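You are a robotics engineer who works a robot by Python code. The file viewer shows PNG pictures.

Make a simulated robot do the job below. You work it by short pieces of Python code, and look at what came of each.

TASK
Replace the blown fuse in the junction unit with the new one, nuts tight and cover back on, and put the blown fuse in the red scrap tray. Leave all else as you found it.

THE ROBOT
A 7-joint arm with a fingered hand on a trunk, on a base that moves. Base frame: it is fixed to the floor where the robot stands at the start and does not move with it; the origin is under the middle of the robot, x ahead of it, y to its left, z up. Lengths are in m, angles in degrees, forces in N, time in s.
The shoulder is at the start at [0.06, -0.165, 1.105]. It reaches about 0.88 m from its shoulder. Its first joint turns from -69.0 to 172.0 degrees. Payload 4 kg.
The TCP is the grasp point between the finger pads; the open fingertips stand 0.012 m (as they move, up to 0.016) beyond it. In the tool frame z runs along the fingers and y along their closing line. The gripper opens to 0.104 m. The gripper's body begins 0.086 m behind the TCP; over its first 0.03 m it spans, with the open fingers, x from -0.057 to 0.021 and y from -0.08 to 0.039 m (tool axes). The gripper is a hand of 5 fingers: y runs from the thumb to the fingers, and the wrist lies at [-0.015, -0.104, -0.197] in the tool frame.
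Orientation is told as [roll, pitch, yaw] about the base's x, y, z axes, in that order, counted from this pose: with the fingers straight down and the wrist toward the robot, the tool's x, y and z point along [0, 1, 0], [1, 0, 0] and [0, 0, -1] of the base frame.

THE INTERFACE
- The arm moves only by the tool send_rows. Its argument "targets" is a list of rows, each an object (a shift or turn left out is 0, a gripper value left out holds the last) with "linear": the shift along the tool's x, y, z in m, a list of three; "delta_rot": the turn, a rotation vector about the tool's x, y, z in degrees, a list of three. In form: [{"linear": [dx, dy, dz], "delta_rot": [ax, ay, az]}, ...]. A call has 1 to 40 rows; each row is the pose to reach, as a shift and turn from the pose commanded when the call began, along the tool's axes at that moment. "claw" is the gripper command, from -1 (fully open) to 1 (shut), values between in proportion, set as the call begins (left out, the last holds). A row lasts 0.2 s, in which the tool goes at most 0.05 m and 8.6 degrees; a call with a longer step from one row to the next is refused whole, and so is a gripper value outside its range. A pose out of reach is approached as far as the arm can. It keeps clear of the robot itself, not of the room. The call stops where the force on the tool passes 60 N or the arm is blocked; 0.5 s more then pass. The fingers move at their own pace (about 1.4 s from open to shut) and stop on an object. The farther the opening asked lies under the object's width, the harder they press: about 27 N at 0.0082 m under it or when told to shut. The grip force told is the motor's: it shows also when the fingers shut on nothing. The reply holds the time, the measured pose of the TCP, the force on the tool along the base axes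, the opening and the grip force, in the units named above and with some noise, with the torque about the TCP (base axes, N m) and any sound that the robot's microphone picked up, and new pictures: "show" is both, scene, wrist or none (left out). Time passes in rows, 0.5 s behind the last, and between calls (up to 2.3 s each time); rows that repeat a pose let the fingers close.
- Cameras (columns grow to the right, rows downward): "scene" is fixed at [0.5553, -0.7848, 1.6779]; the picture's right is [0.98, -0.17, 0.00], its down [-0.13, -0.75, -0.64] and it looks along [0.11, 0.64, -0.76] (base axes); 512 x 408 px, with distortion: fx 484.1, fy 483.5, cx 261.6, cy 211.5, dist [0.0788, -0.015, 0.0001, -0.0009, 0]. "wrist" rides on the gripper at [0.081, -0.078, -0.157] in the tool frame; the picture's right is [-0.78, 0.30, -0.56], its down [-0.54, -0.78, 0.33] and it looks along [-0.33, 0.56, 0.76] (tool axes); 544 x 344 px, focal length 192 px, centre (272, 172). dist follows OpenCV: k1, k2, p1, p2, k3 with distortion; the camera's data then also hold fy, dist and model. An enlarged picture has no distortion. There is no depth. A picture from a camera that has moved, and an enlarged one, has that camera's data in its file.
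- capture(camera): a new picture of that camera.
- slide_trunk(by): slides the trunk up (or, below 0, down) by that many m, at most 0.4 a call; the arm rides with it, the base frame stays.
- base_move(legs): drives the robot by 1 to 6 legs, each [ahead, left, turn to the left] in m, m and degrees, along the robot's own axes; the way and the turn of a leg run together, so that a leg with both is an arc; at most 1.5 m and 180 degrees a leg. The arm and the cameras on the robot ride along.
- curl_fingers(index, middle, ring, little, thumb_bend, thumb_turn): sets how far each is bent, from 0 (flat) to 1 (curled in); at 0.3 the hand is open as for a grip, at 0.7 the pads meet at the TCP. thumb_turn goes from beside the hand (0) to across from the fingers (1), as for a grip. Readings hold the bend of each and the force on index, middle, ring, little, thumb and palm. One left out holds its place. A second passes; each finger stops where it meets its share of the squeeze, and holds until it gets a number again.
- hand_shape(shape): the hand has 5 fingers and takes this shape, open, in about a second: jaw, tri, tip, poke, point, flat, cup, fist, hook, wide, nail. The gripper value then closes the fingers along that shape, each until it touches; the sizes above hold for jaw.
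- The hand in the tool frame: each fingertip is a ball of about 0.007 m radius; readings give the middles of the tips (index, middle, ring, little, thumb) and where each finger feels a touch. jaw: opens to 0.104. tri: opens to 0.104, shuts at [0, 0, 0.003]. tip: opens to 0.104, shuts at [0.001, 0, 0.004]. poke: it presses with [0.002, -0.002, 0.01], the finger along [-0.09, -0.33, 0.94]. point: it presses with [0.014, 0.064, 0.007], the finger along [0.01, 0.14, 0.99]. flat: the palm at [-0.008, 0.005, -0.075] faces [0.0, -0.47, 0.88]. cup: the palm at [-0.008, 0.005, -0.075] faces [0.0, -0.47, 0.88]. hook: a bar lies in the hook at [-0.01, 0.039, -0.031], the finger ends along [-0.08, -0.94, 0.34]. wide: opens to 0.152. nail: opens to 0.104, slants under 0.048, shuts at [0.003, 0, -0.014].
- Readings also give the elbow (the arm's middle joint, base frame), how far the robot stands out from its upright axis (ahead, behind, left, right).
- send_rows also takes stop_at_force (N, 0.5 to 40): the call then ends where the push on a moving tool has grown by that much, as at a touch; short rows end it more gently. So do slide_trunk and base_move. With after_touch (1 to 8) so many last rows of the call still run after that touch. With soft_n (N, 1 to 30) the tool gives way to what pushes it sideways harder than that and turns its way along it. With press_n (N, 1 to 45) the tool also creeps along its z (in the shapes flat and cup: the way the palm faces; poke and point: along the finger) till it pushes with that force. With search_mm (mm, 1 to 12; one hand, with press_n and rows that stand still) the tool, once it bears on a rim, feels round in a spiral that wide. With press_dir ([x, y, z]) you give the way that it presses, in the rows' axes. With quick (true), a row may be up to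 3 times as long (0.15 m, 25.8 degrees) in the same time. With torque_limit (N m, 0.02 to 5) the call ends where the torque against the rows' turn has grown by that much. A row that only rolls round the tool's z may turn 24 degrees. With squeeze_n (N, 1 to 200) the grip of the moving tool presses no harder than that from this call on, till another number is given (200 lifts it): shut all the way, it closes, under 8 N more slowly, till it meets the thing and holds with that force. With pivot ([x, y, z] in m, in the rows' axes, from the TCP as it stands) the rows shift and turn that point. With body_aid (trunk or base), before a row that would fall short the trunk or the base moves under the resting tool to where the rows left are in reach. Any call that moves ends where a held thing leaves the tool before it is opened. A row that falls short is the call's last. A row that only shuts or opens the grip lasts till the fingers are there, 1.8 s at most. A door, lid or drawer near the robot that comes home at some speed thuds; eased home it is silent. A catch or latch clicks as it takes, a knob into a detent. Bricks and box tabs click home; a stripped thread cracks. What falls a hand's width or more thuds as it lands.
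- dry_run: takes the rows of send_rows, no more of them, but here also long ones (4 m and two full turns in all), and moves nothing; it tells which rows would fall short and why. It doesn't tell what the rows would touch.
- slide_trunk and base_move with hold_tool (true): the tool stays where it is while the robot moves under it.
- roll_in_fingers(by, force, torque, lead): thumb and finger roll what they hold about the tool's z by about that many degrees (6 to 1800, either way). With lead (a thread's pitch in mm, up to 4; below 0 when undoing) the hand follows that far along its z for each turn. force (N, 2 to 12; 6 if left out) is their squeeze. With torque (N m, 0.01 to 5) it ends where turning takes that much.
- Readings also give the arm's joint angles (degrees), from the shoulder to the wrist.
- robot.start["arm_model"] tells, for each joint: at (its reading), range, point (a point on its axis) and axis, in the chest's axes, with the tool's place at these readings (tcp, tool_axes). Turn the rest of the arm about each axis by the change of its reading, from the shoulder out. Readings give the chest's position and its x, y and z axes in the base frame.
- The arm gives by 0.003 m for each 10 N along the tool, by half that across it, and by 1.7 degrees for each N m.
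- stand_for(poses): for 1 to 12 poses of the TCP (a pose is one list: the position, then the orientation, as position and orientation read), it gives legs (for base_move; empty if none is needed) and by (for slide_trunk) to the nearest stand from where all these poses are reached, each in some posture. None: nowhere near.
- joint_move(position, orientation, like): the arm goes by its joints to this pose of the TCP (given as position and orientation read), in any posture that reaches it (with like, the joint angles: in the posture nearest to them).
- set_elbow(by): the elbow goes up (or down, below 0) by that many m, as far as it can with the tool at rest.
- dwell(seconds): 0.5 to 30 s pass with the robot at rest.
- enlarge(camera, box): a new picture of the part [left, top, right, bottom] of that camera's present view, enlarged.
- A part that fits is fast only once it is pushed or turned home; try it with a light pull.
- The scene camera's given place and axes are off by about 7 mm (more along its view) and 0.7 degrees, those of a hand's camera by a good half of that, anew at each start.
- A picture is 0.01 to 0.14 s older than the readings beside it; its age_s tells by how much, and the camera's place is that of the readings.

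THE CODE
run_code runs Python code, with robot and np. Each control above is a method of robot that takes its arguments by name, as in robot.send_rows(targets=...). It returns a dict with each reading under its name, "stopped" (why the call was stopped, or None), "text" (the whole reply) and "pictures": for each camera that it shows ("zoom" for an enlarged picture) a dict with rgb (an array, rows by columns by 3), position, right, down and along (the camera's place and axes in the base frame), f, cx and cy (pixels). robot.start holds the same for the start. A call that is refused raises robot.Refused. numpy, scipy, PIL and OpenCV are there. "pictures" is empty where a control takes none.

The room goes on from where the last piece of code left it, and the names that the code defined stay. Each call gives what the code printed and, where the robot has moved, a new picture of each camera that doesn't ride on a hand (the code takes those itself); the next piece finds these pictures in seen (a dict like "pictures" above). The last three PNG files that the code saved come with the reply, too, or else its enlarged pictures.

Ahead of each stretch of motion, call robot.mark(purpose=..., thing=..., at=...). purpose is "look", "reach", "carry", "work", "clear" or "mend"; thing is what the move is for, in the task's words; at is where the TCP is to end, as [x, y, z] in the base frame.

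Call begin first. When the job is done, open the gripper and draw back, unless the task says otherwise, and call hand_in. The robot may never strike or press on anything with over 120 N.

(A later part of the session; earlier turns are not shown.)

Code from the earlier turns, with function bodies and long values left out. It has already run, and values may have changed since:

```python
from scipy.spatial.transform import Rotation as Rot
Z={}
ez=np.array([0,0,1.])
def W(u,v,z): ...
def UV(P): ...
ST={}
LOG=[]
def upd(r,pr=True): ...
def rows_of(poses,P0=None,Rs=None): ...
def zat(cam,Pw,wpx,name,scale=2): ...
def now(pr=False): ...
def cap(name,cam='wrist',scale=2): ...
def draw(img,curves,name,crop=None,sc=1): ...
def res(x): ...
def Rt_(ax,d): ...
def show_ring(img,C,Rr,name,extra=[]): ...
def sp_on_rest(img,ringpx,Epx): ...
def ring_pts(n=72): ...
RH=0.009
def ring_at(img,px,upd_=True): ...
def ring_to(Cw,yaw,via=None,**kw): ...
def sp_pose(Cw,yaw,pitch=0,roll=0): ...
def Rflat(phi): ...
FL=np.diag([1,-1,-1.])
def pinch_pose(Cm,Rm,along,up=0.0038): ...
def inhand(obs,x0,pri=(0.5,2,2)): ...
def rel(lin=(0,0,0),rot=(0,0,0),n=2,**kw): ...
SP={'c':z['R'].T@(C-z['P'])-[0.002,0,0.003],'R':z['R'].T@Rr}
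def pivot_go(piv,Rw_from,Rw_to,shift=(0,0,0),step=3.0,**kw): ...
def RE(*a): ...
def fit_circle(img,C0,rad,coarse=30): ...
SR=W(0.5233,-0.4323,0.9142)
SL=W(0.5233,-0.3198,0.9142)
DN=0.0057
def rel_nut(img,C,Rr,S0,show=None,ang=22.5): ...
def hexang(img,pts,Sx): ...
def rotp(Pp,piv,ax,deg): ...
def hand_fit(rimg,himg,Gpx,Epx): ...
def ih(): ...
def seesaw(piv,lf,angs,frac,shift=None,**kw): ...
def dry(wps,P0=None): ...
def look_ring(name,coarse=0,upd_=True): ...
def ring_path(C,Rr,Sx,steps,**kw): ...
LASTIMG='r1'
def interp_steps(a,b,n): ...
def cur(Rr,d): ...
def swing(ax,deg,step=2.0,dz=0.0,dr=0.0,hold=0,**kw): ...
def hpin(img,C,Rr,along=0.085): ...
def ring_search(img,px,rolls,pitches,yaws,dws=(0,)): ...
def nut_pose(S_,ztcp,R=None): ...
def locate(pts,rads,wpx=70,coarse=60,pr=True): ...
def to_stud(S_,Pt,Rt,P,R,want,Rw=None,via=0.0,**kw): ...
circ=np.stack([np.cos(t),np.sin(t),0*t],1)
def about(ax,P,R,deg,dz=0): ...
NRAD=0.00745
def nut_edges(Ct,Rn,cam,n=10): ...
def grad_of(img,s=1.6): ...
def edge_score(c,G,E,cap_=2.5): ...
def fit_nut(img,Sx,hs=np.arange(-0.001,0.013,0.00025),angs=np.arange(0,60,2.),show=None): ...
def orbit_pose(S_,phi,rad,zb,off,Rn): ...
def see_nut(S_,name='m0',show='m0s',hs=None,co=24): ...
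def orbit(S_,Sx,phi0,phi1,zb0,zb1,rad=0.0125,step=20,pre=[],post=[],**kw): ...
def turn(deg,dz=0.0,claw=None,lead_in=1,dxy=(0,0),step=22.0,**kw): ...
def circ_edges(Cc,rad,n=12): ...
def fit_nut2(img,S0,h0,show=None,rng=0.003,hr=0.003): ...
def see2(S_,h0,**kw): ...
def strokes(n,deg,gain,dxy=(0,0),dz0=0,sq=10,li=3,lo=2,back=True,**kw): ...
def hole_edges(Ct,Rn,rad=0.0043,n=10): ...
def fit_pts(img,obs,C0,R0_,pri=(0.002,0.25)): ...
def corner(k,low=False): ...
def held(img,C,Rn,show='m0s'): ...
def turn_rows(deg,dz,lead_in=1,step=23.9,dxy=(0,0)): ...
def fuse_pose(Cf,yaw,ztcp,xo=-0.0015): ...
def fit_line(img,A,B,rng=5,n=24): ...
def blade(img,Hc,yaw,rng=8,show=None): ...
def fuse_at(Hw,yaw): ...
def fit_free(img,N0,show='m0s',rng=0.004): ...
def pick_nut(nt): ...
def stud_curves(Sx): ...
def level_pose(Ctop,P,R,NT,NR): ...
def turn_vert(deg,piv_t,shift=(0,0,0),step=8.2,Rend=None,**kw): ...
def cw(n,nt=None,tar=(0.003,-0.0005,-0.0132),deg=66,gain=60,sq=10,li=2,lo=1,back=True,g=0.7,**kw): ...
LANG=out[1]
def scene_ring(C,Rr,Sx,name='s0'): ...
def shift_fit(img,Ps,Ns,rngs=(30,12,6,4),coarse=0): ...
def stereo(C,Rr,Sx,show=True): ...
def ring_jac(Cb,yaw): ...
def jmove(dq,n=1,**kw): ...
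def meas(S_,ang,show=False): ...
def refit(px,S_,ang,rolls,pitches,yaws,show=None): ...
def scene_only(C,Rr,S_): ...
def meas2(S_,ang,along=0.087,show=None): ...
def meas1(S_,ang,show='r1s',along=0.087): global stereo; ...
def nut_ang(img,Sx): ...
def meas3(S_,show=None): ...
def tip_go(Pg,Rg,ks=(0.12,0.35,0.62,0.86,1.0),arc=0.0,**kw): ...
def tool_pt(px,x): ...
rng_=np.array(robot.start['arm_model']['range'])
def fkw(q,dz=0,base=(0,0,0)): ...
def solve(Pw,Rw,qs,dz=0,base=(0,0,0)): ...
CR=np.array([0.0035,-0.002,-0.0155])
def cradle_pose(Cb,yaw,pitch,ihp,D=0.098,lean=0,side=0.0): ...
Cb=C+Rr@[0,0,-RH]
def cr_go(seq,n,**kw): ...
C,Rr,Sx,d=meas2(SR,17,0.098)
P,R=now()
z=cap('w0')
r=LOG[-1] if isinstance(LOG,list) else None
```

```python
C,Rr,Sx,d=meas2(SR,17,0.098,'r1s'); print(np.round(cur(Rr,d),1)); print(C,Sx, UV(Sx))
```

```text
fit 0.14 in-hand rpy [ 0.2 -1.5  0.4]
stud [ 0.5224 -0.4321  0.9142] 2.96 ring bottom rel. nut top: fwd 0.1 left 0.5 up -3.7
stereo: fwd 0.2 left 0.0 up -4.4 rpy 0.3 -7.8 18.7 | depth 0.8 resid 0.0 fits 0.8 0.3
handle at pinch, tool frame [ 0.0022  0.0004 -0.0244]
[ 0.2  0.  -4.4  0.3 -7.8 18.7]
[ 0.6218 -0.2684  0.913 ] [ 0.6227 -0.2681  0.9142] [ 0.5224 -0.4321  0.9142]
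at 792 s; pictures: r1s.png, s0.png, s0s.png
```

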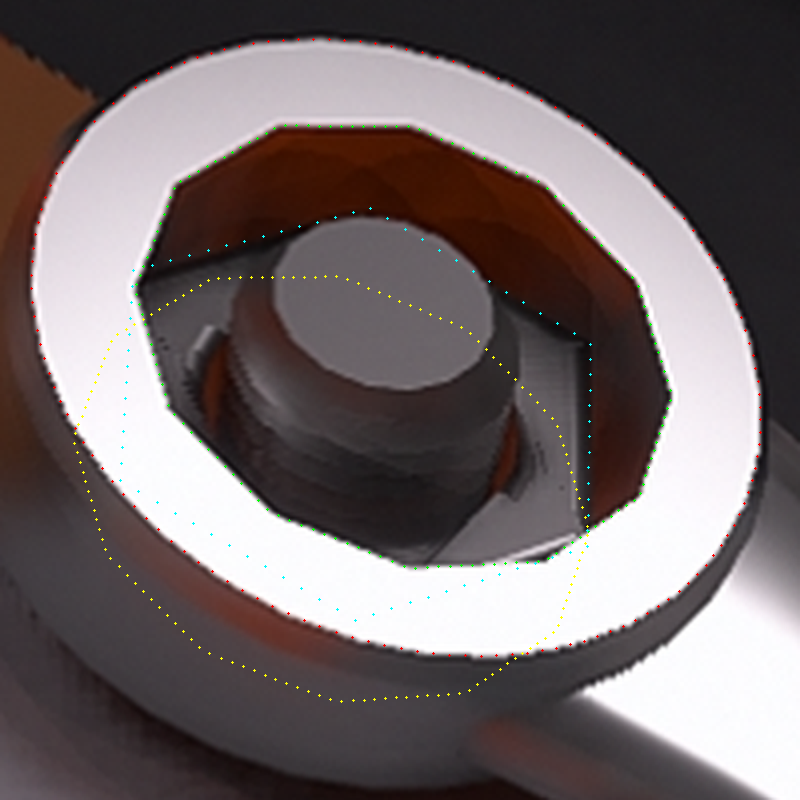

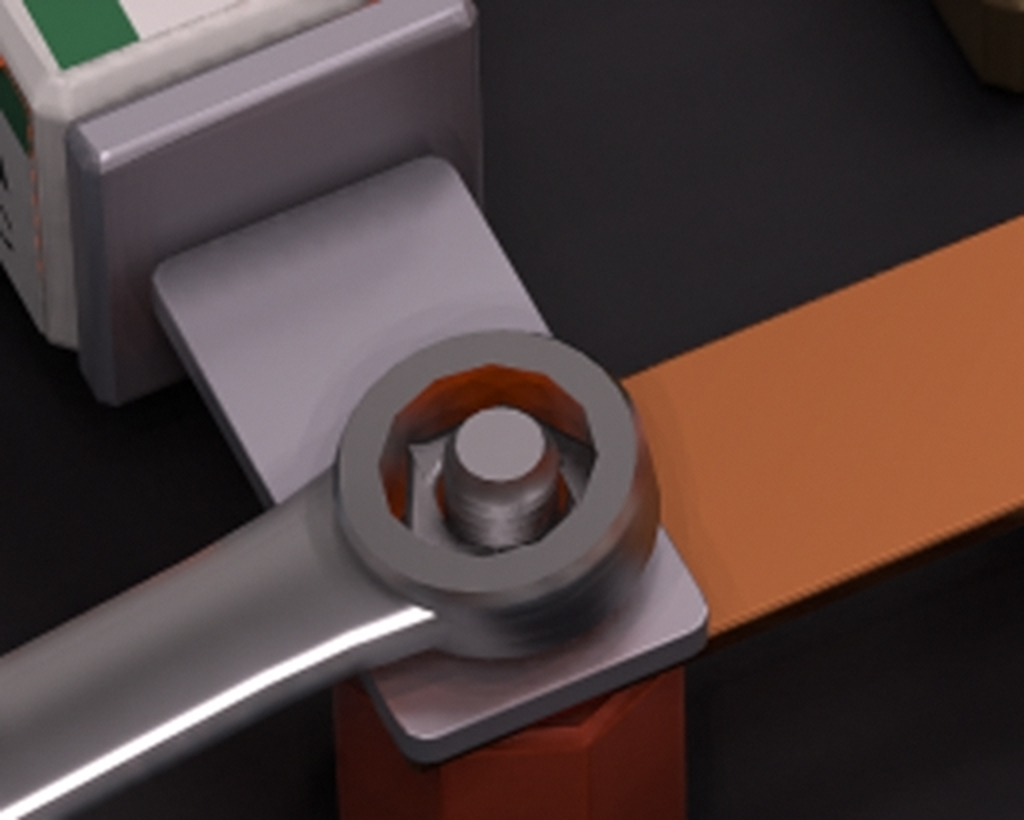

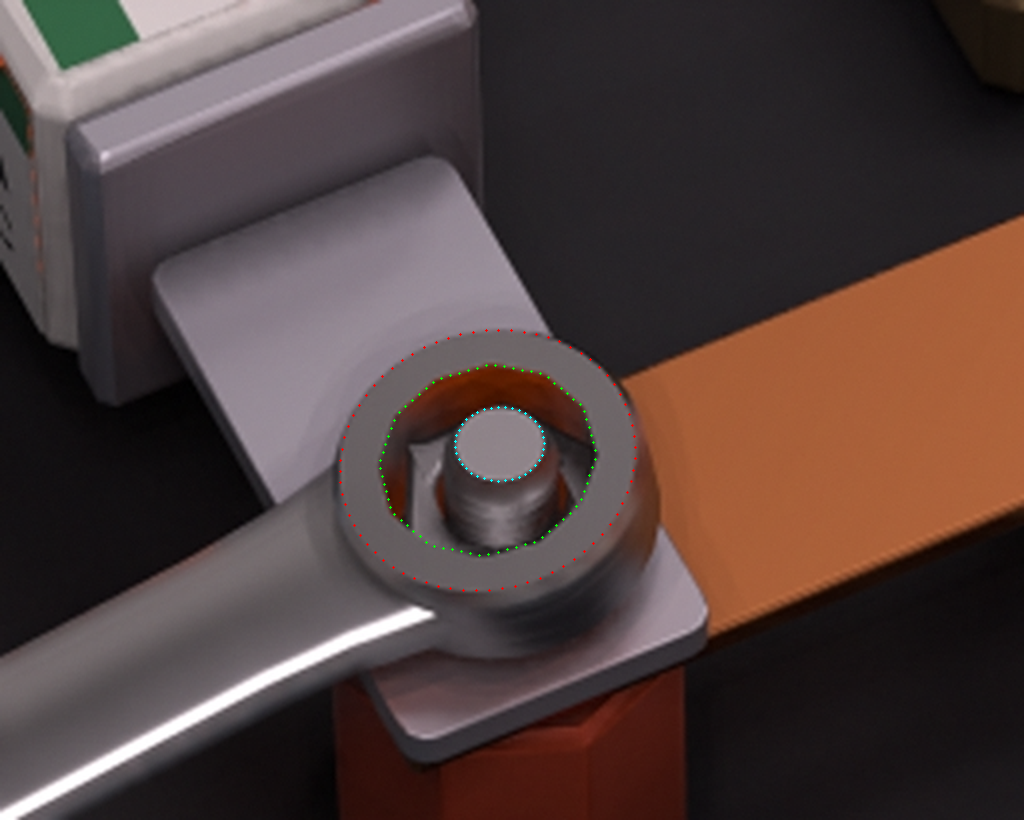

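```python
Cb=C+Rr@[0,0,-RH]; now()
robot.mark(purpose='work',thing='spanner off the right nut',at=[float(x) for x in cradle_pose(Cb+ez*0.001,17.5,1.0,16,0.098)[0]])
r=cr_go([(Cb,18.5,-7.8,-1.5,0.098),(Cb+ez*0.001,17.5,1.0,16,0.098)],[6],stop_at_force=3)
z=cap('w0'); s=zat('scene',W(0.48,-0.43,0.89),130,'s1')
```

```text
t 794.0 P [0.532, -0.3, 0.8841] uv [ 0.4264 -0.4373  0.8841] o [14.6, -0.2, -72.3] F [1.4, 0.0, -1.8] T [-0.02, 0.08, 0.07] w 0.0001 ff 3.7 stop stopped in row 6: the force on the tool changed by as much as was asked; the commanded pose now lies on the row's line, as far along as the tool got
    ['touch: [[0.0047, 0.0021, -0.0182], -, [-0.0317, 0.0078, -0.0374], -, -]', "joints allow a turn about the tool's z of: [50.0, -120.0]", "stopped in row 6: the force on the tool changed by as much as was asked; the commanded pose now lies on the row's line, as far along as the tool got"]
    [4.9, 0.0, 3.3, 0.1, 0.0, 0.0]
at 794 s; pictures: scene, w0.png, s1.png
```

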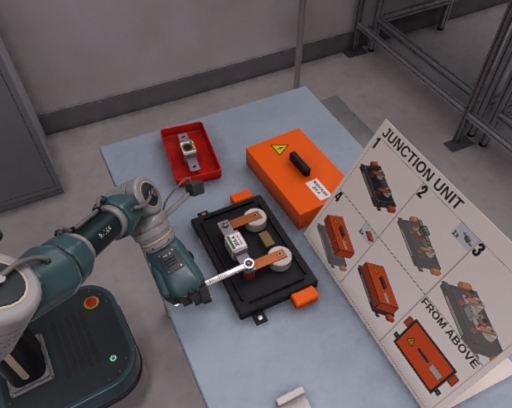

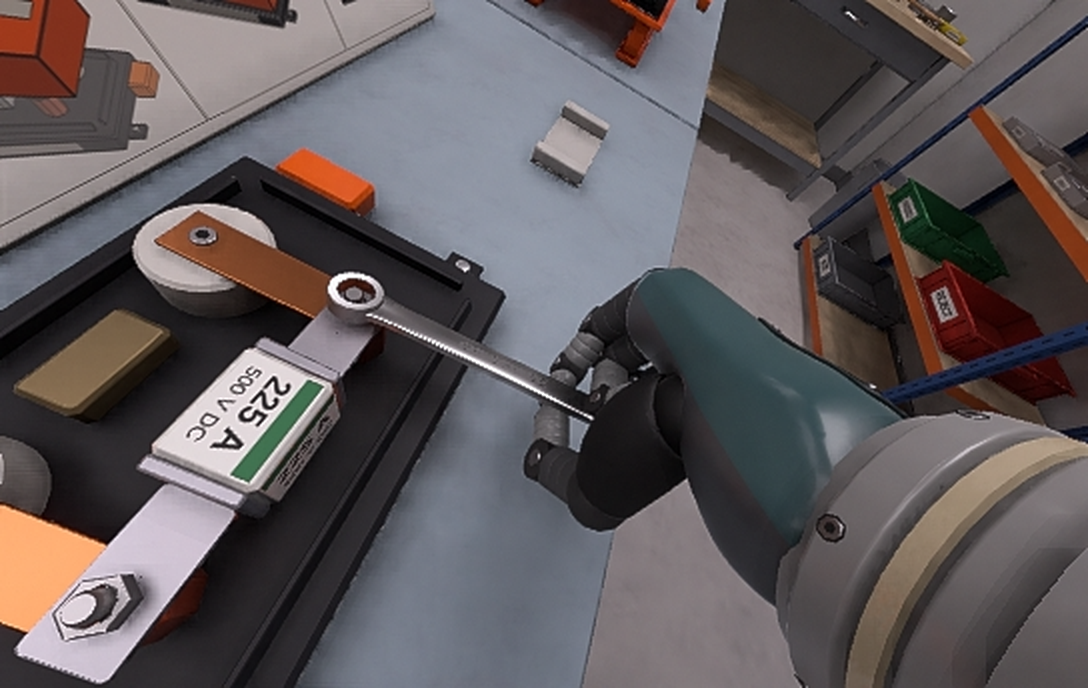

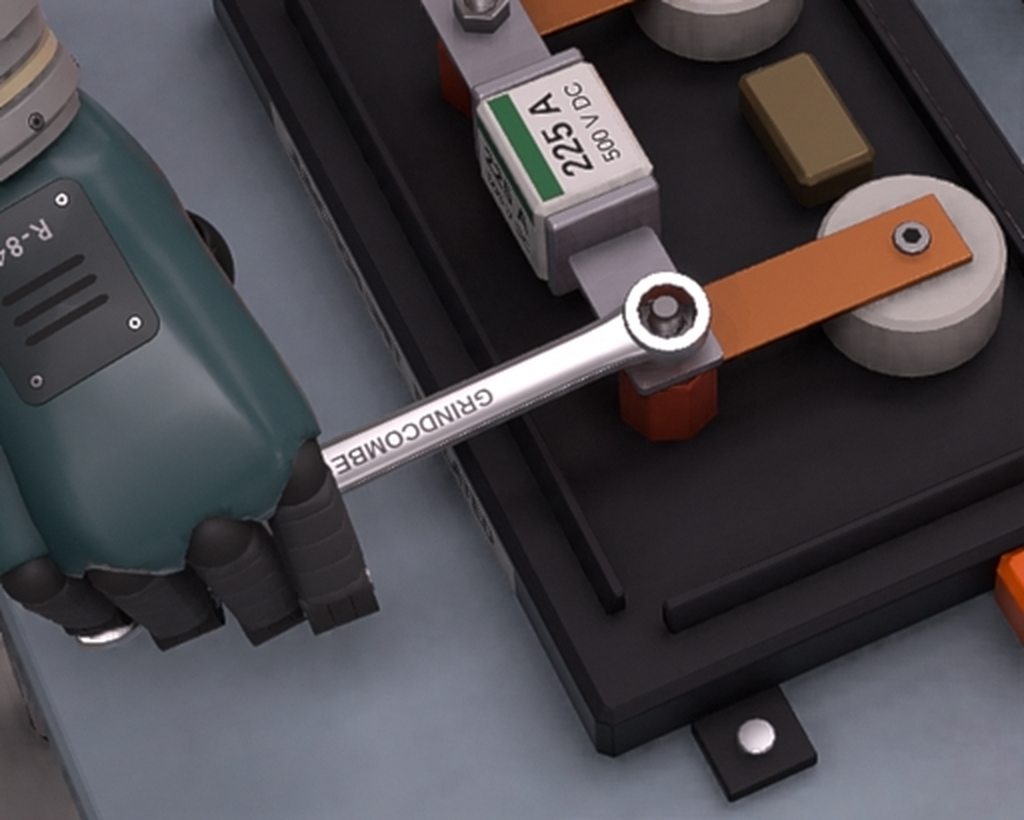

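```python
P,R=now(); Rg=RE(0,0,17.5); SP.update(c=R.T@(Sx+[0,0,RH-DN-0.004]-P),R=R.T@Rg)
C,Rr,Sx,d=meas2(SR,17,0.098,'r1s'); print(np.round(cur(Rr,d),1)); print(ST['r']['fingertips'],ST['r']['bend'])
```

```text
fit 0.13 in-hand rpy [12.2 13.4  0.9]
stud [ 0.5228 -0.4318  0.9142] 2.97 ring bottom rel. nut top: fwd -0.5 left 0.8 up -1.8
stereo: fwd -0.1 left 0.2 up -2.8 rpy 11.7 -1.1 18.4 | depth 1.2 resid 0.0 fits 0.7 0.4
handle at pinch, tool frame [ 0.0053  0.0001 -0.0225]
[-0.1  0.2 -2.8 11.7 -1.1 18.4]
[[0.0039, 0.0028, -0.014], [-0.0089, -0.0032, -0.0546], [-0.0245, -0.006, -0.0616], [-0.0362, -0.0074, -0.0681], [0.0025, -0.0088, -0.0158]] [0.77, 0.98, 1.0, 1.0, 0.5, 1.0]
at 794 s; pictures: r1s.png, s0.png, s0s.png
```

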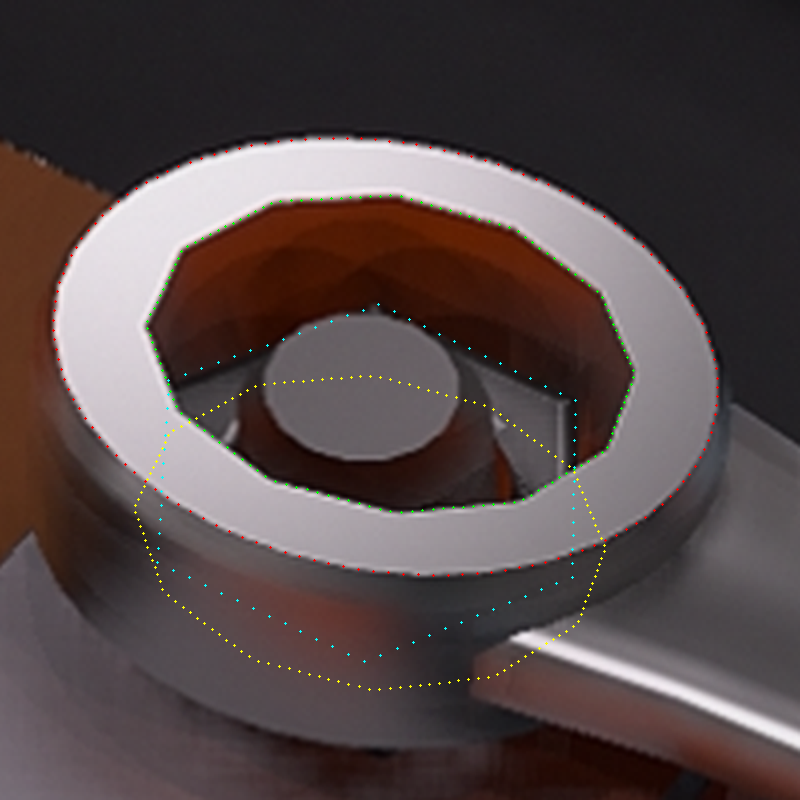

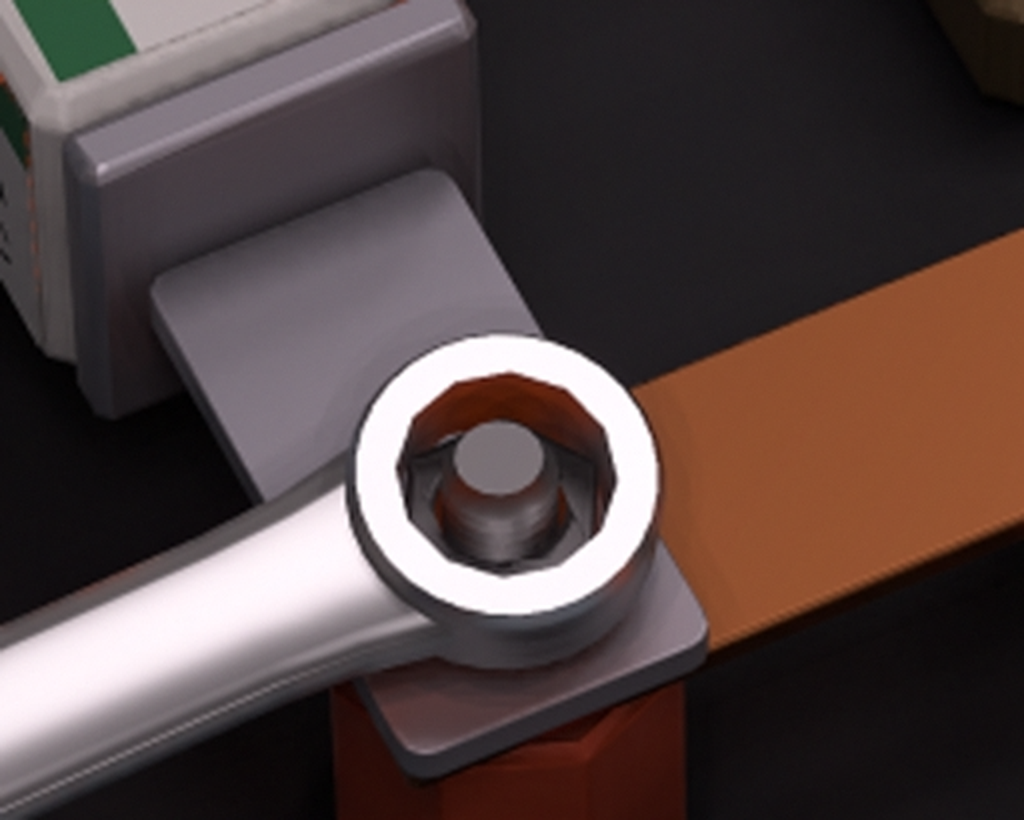

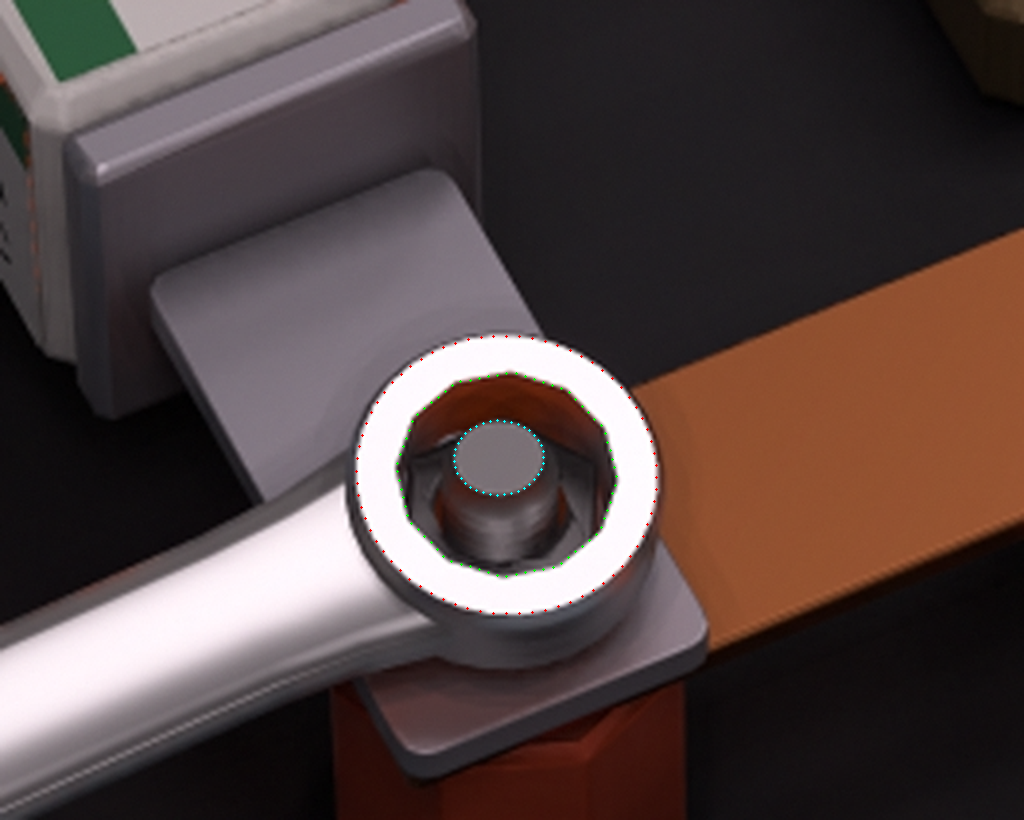

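```python
robot.mark(purpose='work',thing='spanner off the right nut',at=[float(x) for x in now()[0]+ez*0.006])
a=cur(Rr,d)
r=ring_path(C,Rr,Sx,interp_steps(a,[0,0.2,3.0,8,-2.0,17.5],5),stop_at_force=3,squeeze_n=9)
C,Rr,Sx,d=meas2(SR,17,0.098,'r1s'); print(np.round(cur(Rr,d),1))
z=cap('w0')
```

```text
t 795.8 P [0.5326, -0.2989, 0.8892] uv [ 0.4273 -0.4364  0.8892] o [15.7, -3.7, -73.5] F [-0.3, 1.6, -1.2] T [0.02, -0.02, -0.02] w 0.0001 ff 8.4 stop None
    ["joints allow a turn about the tool's z of: [40.0, -220.0]"]
    [0.1, 0.1, 0.1, 0.1, 0.1, 0.0] [0.0045, 0.0017, -0.0152] [0.0029, -0.0078, -0.0156]
fit 0.21 in-hand rpy [ 8.8 13.7 -1.4]
stud [ 0.5264 -0.4329  0.9142] 2.96 ring bottom rel. nut top: fwd -3.0 left -2.1 up 5.2
stud fit off
stereo: fwd 0.0 left -3.3 up 4.0 rpy 5.6 -2.1 15.0 | depth 1.2 resid 1.1 fits 1.0 0.6
handle at pinch, tool frame [ 0.0046 -0.0006 -0.0241]
[ 0.  -3.3  4.   5.6 -2.1 15. ]
at 796 s; pictures: scene, s0.png, s0s.png, w0.png
```

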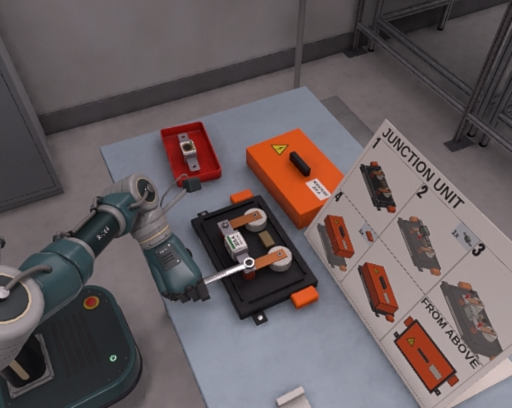

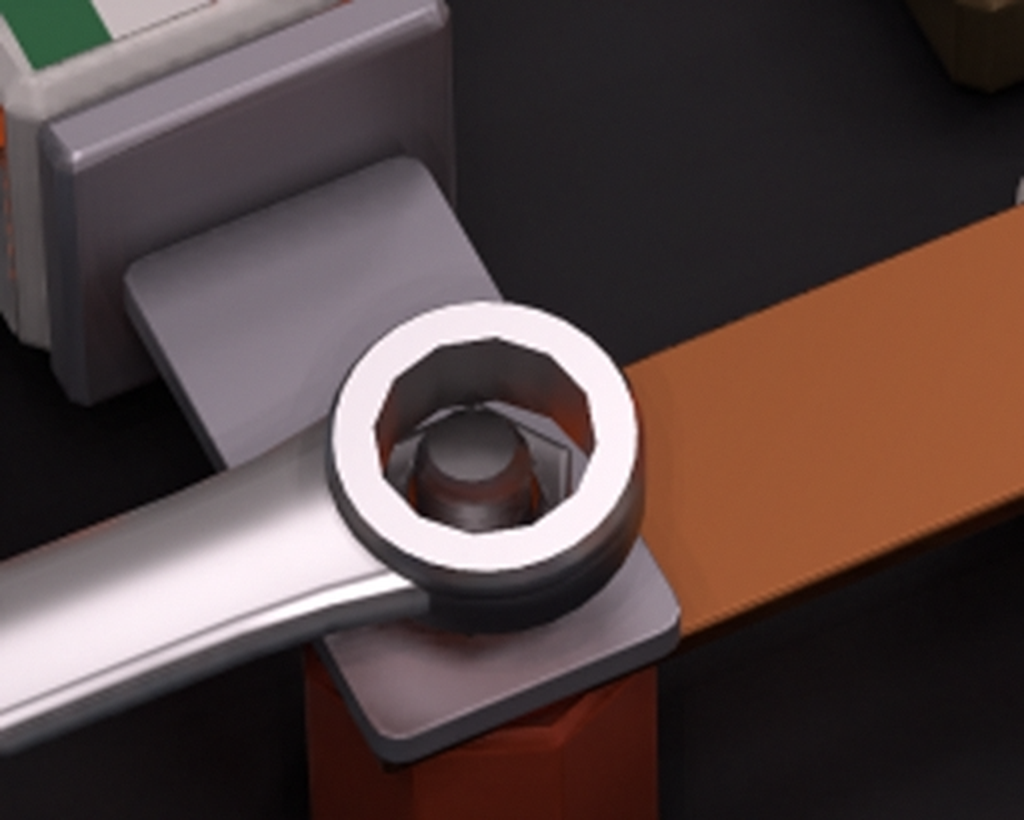

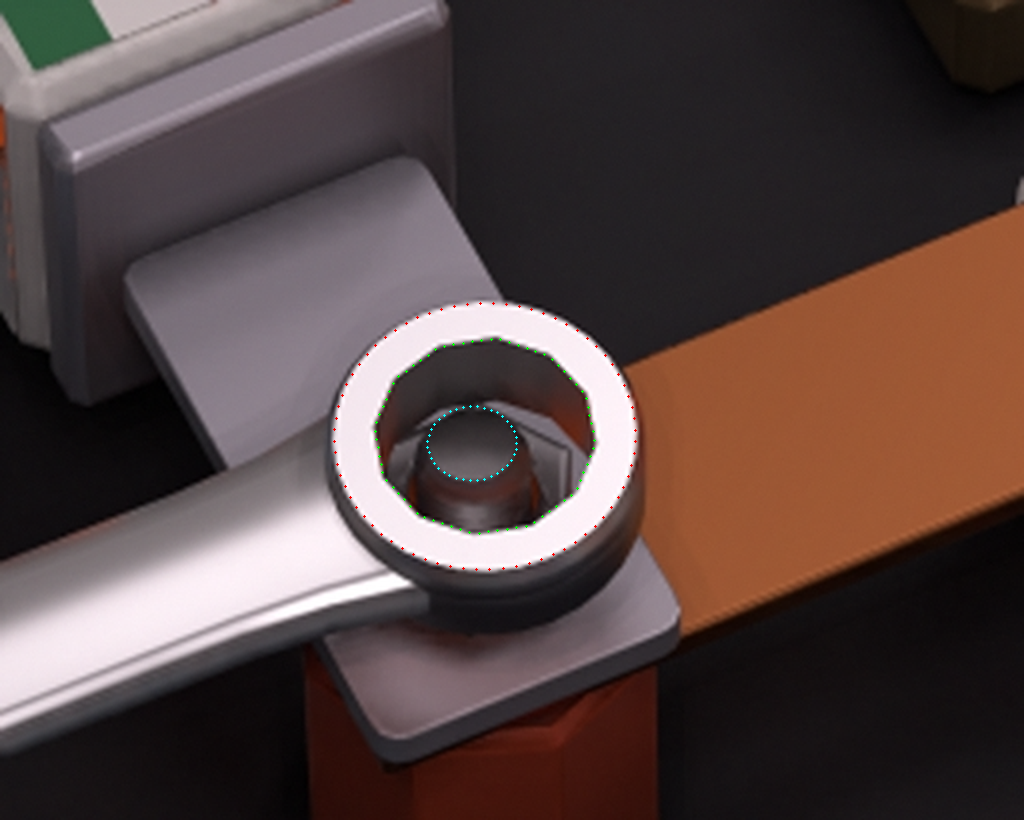

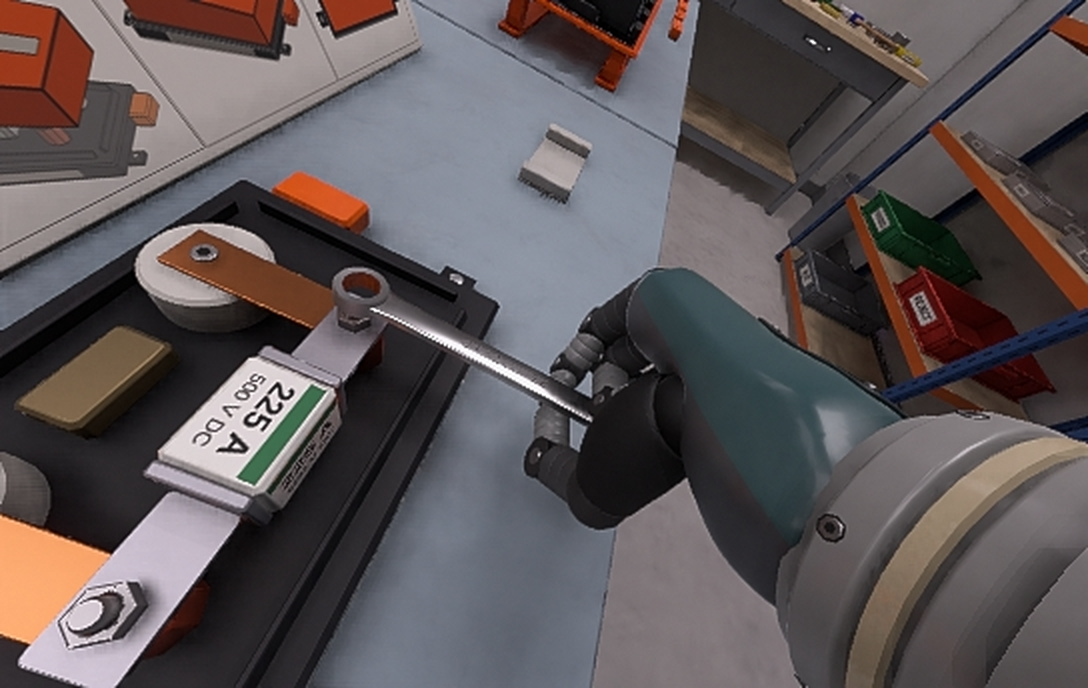

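```python
a=cur(Rr,d)
robot.mark(purpose='carry',thing='spanner to the left nut',at=[float(x) for x in now()[0]+ez*0.018])
r=ring_path(C,Rr,Sx,interp_steps(a,[0,-2.0,22,-1,-2.0,15.0],5),stop_at_force=3)
z=cap('w0')
```

```text
t 797.3 P [0.5332, -0.2994, 0.9082] uv [ 0.4277 -0.437   0.9082] o [15.7, -10.3, -73.5] F [0.4, 0.3, -0.5] T [0.0, 0.03, 0.03] w 0.0001 ff 8.7 stop None
    ["joints allow a turn about the tool's z of: [30.0, -210.0]"]
    [0.0, 0.0, 0.0, 0.0, 0.0, 0.0] [0.0045, 0.0017, -0.0152] [0.0029, -0.0078, -0.0156]
at 797 s; pictures: scene, w0.png
```

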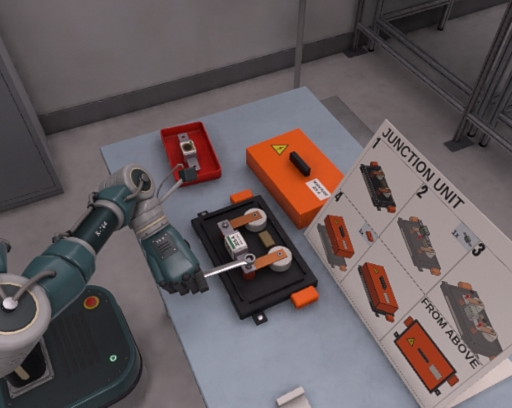

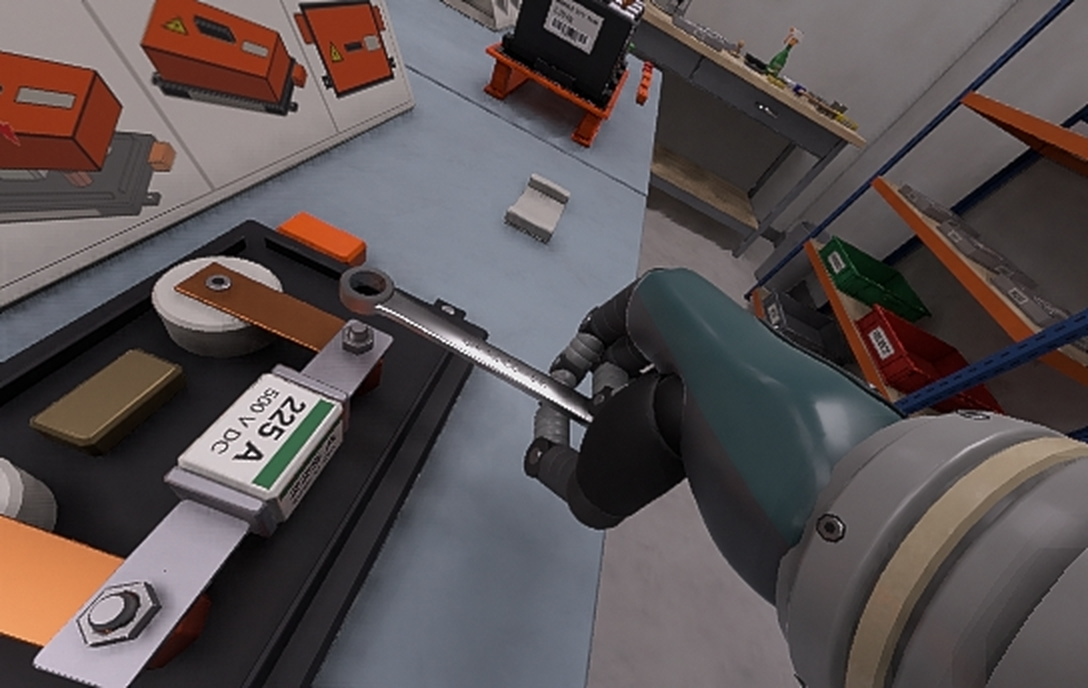

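```python
C,Rr=look_ring('r1',24); ih(); print(SP['c'])
q=np.array(ST['r']['joint angles']); print(q, rng_.T)
for yaw in (62,46,20,10,5,0,-5,-10):
    for lean in (-6,0):
        Pk,Rk=cradle_pose(SL-[0,0,DN+0.003],yaw,0,14,0.098,lean)
        out=[]
        for dz in (0,0.08,0.16):
            qq,e=solve(Pk,Rk,q,dz); out.append((round(e,1),))
        print(yaw,lean,out,qq.round(0))
```

```text
fit 0.19 ring uv [ 0.5238 -0.4366  0.9385] rpy(handle frame) [-0.5 -0.7 11.9] tool [ 0.1003  0.006  -0.0029]
in-hand rpy [ 8.4 15.8 -4.6]
[ 0.1003  0.006  -0.0029]
[  -6.4   76.5  -25.9  132.1   17.1 -106.2  144.7] [[ -66.  -23. -147.    2. -164. -115. -172.]
 [ 170.  147.  147.  144.  164.  115.  172.]]
62 -6 [(np.float64(0.0),), (np.float64(0.0),), (np.float64(0.0),)] [ -9.  67. -44. 107. -12. -55. 128.]
62 0 [(np.float64(0.0),), (np.float64(0.0),), (np.float64(0.0),)] [ -9.  69. -41. 107.  -3. -50. 123.]
46 -6 [(np.float64(0.0),), (np.float64(0.0),), (np.float64(0.0),)] [ -6.  60. -45. 111. -10. -74. 134.]
46 0 [(np.float64(0.0),), (np.float64(0.0),), (np.float64(0.0),)] [ -7.  63. -42. 111.  -3. -68. 131.]
20 -6 [(np.float64(0.1),), (np.float64(0.0),), (np.float64(0.0),)] [   1.   46.  -47.  109.   -5. -101.  145.]
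20 0 [(np.float64(0.0),), (np.float64(0.0),), (np.float64(0.0),)] [ -1.  49. -44. 111.  -1. -95. 144.]
10 -6 [(np.float64(9.1),), (np.float64(0.2),), (np.float64(0.0),)] [  15.   46.  -63.  106.    8. -108.  161.]
10 0 [(np.float64(0.1),), (np.float64(0.1),), (np.float64(0.0),)] [   5.   46.  -49.  109.    4. -103.  153.]
5 -6 [(np.float64(16.8),), (np.float64(6.3),), (np.float64(0.0),)] [  14.   43.  -58.  104.    7. -112.  161.]
5 0 [(np.float64(7.3),), (np.float64(0.1),), (np.float64(0.0),)] [  11.   46.  -55.  107.    9. -106.  160.]
0 -6 [(np.float64(24.4),), (np.float64(13.3),), (np.float64(0.1),)] [  14.   40.  -56.  102.    8. -115.  163.]
0 0 [(np.float64(15.1),), (np.float64(3.3),), (np.float64(0.0),)] [  10.   42.  -51.  105.    8. -110.  161.]
-5 -6 [(np.float64(32.0),), (np.float64(20.3),), (np.float64(2.6),)] [  21.   41.  -64.  100.   18. -115.  172.]
-5 0 [(np.float64(22.9),), (np.float64(10.3),), (np.float64(0.1),)] [   9.   37.  -46.  103.    7. -113.  161.]
-10 -6 [(np.float64(39.5),), (np.float64(27.2),), (np.float64(8.7),)] [  19.   39.  -59.   99.   18. -115.  172.]
-10 0 [(np.float64(30.7),), (np.float64(17.3),), (np.float64(0.2),)] [  13.   37.  -50.  101.   12. -115.  168.]
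at 797 s; pictures: r1.png
```

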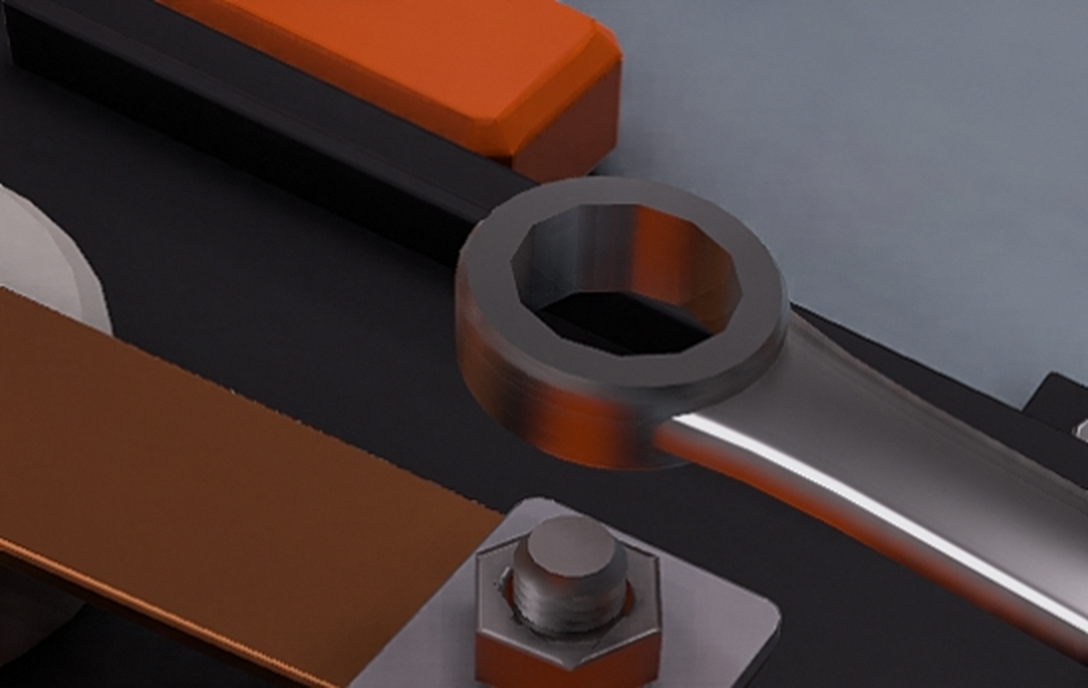

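```python
def ring_carry(pts,n,**kw):
    """pts: list of (ring top centre, roll, pitch, yaw); smooth path from the present ring pose"""
    from scipy.interpolate import PchipInterpolator
    P,R=now(); C0=P+R@SP['c']; e=Rot.from_matrix(R@SP['R']).as_euler('xyz',degrees=True)
    X=np.array([np.r_[C0,e]]+[np.r_[p[0],p[1:]] for p in pts]); s=np.r_[0,np.cumsum(np.linalg.norm(np.diff(X[:,:3],axis=0),axis=1)+0.001*np.abs(np.diff(X[:,3:],axis=0)).max(1))]; s/=s[-1]
    f=PchipInterpolator(s,X); ps=[]
    for i in range(1,n+1):
        k=0.5-0.5*np.cos(np.pi*i/n); x=f(k); ps.append(sp_pose(x[:3],x[5],x[4],x[3]))
    r=upd(robot.send_rows(targets=rows_of(ps),**kw)); print('   ',r['finger forces'],r['joint angles']); return r
tgt=SL+[0,0,0.005+RH]
robot.mark(purpose='carry',thing='spanner to the left nut',at=[float(x) for x in sp_pose(tgt,46,-6,-3)[0]])
r=ring_carry([(W(0.5233,-0.345,0.939),-5,-3,39),(tgt,-3,-6,46)],12)
C,Rr=look_ring('r1',36); ih(); print(SP['c'])
z=cap('w0'); s=zat('scene',W(0.49,-0.33,0.91),110,'s1')
```

```text
t 799.9 P [0.5331, -0.2325, 0.8879] uv [ 0.4464 -0.3728  0.8879] o [20.6, -13.1, -40.8] F [-0.9, -0.3, -0.6] T [-0.03, -0.02, 0.01] w 0.0001 ff 8.8 stop None
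    ["joints allow a turn about the tool's z of: [70.0, -200.0]"]
    [0.0, 0.0, 0.1, 0.0, 0.1, 0.0] [-14.0, 82.7, -34.9, 136.2, -7.8, -81.5, 140.3]
fit 0.2 ring uv [ 0.5225 -0.3213  0.9265] rpy(handle frame) [-3.1 -5.5 46.3] tool [ 0.1002  0.0059 -0.0024]
in-hand rpy [ 8.6 15.9 -4. ]
[ 0.1002  0.0059 -0.0024]
at 800 s; pictures: scene, r1.png, w0.png, s1.png
```

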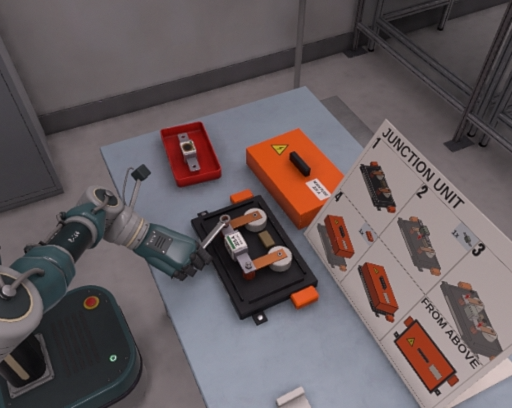

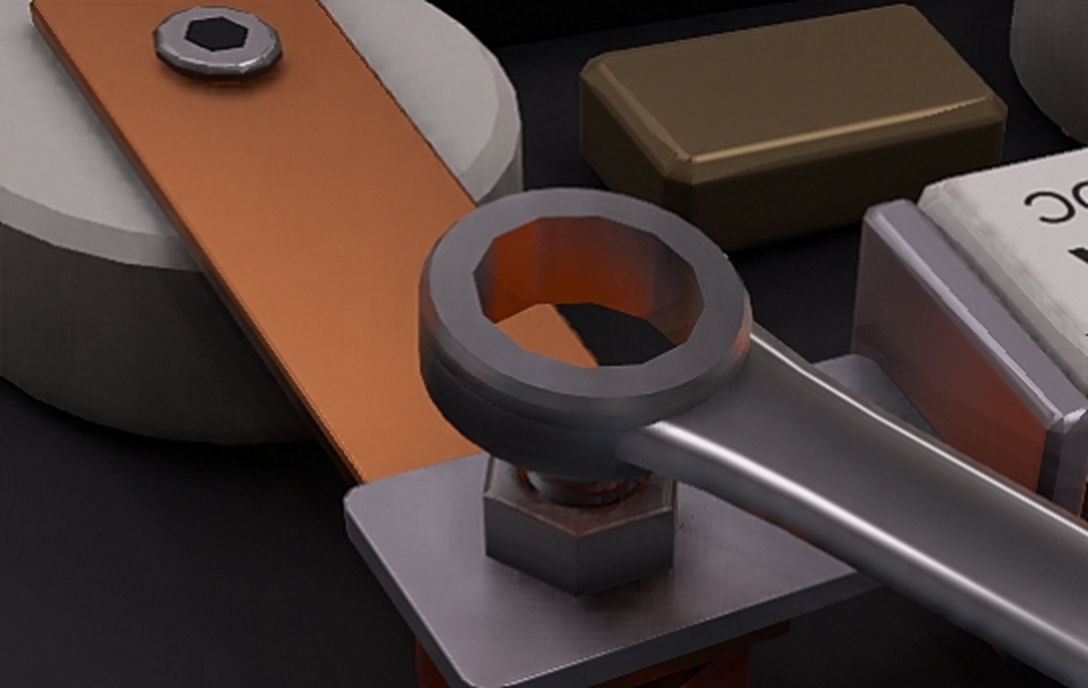

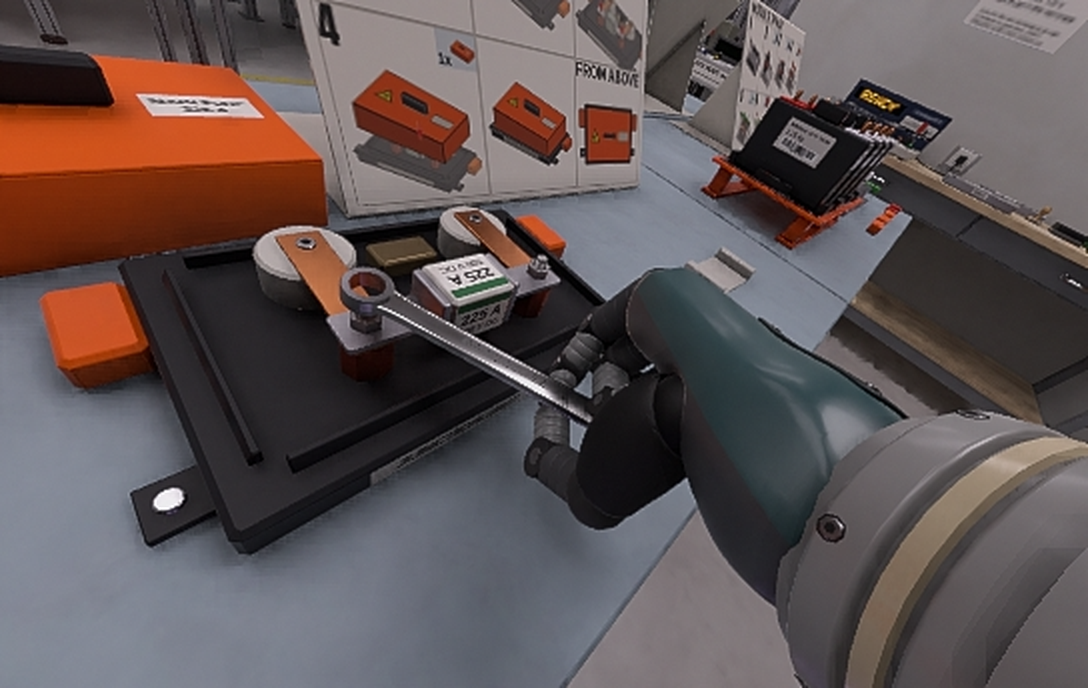

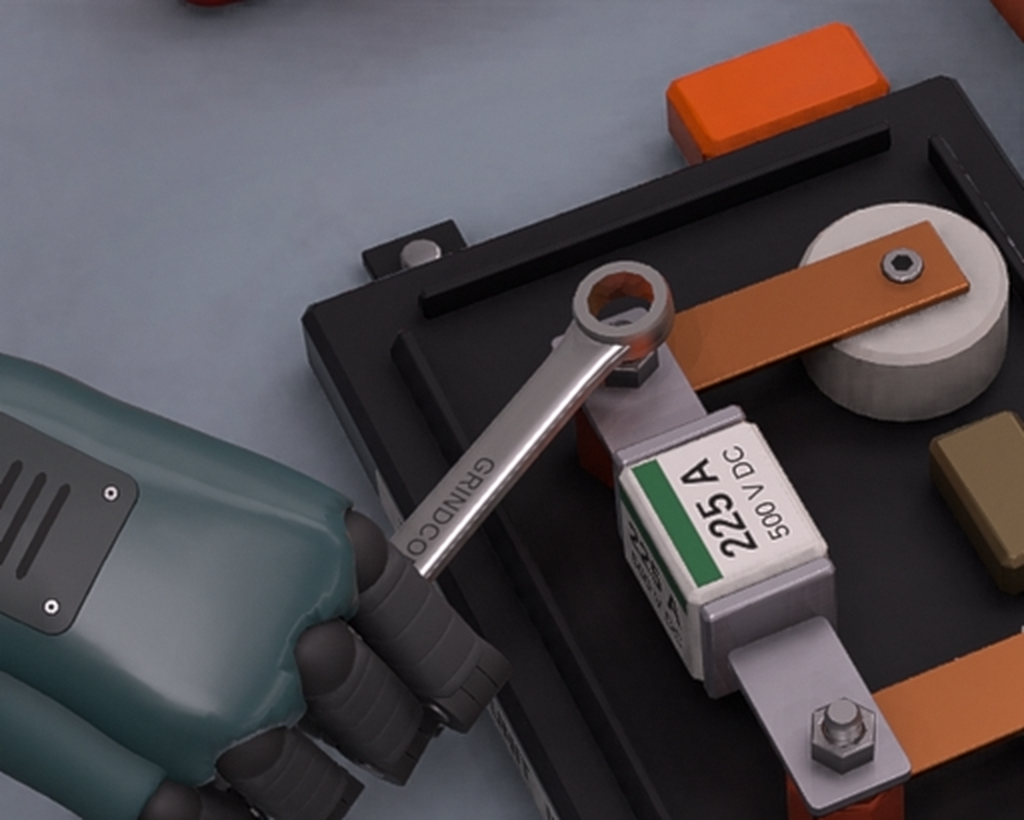

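```python
print(NRAD,LANG,LASTIMG)
def hexpts(Sx,ang,dz,rad=None,n=10):
    a=np.radians(ang+60*np.arange(7)); V=Sx-[0,0,DN+dz]+np.stack([np.cos(a),np.sin(a),0*a],1)*(rad or NRAD)
    return np.concatenate([np.linspace(V[i],V[i+1],n) for i in range(6)])
o,i_,N=ring_pts(72)
draw('r1',[(hexpts(SL,46,0),'cyan'),(hexpts(SL,46,0.0065),'yellow'),(C+o@Rr.T,'red'),(C+i_@Rr.T,'lime')],'r1s')
zat('scene',SL+[0,0,0.003],36,'s0')
draw('s0',[(hexpts(SL,46,0),'cyan'),(hexpts(SL,46,0.0065),'yellow'),(C+o@Rr.T,'red'),(C+i_@Rr.T,'lime'),(SL+0.003*circ,'magenta')],'s0s')
```

```text
0.00745 46.0 r1
at 800 s; pictures: r1s.png, s0.png, s0s.png
```

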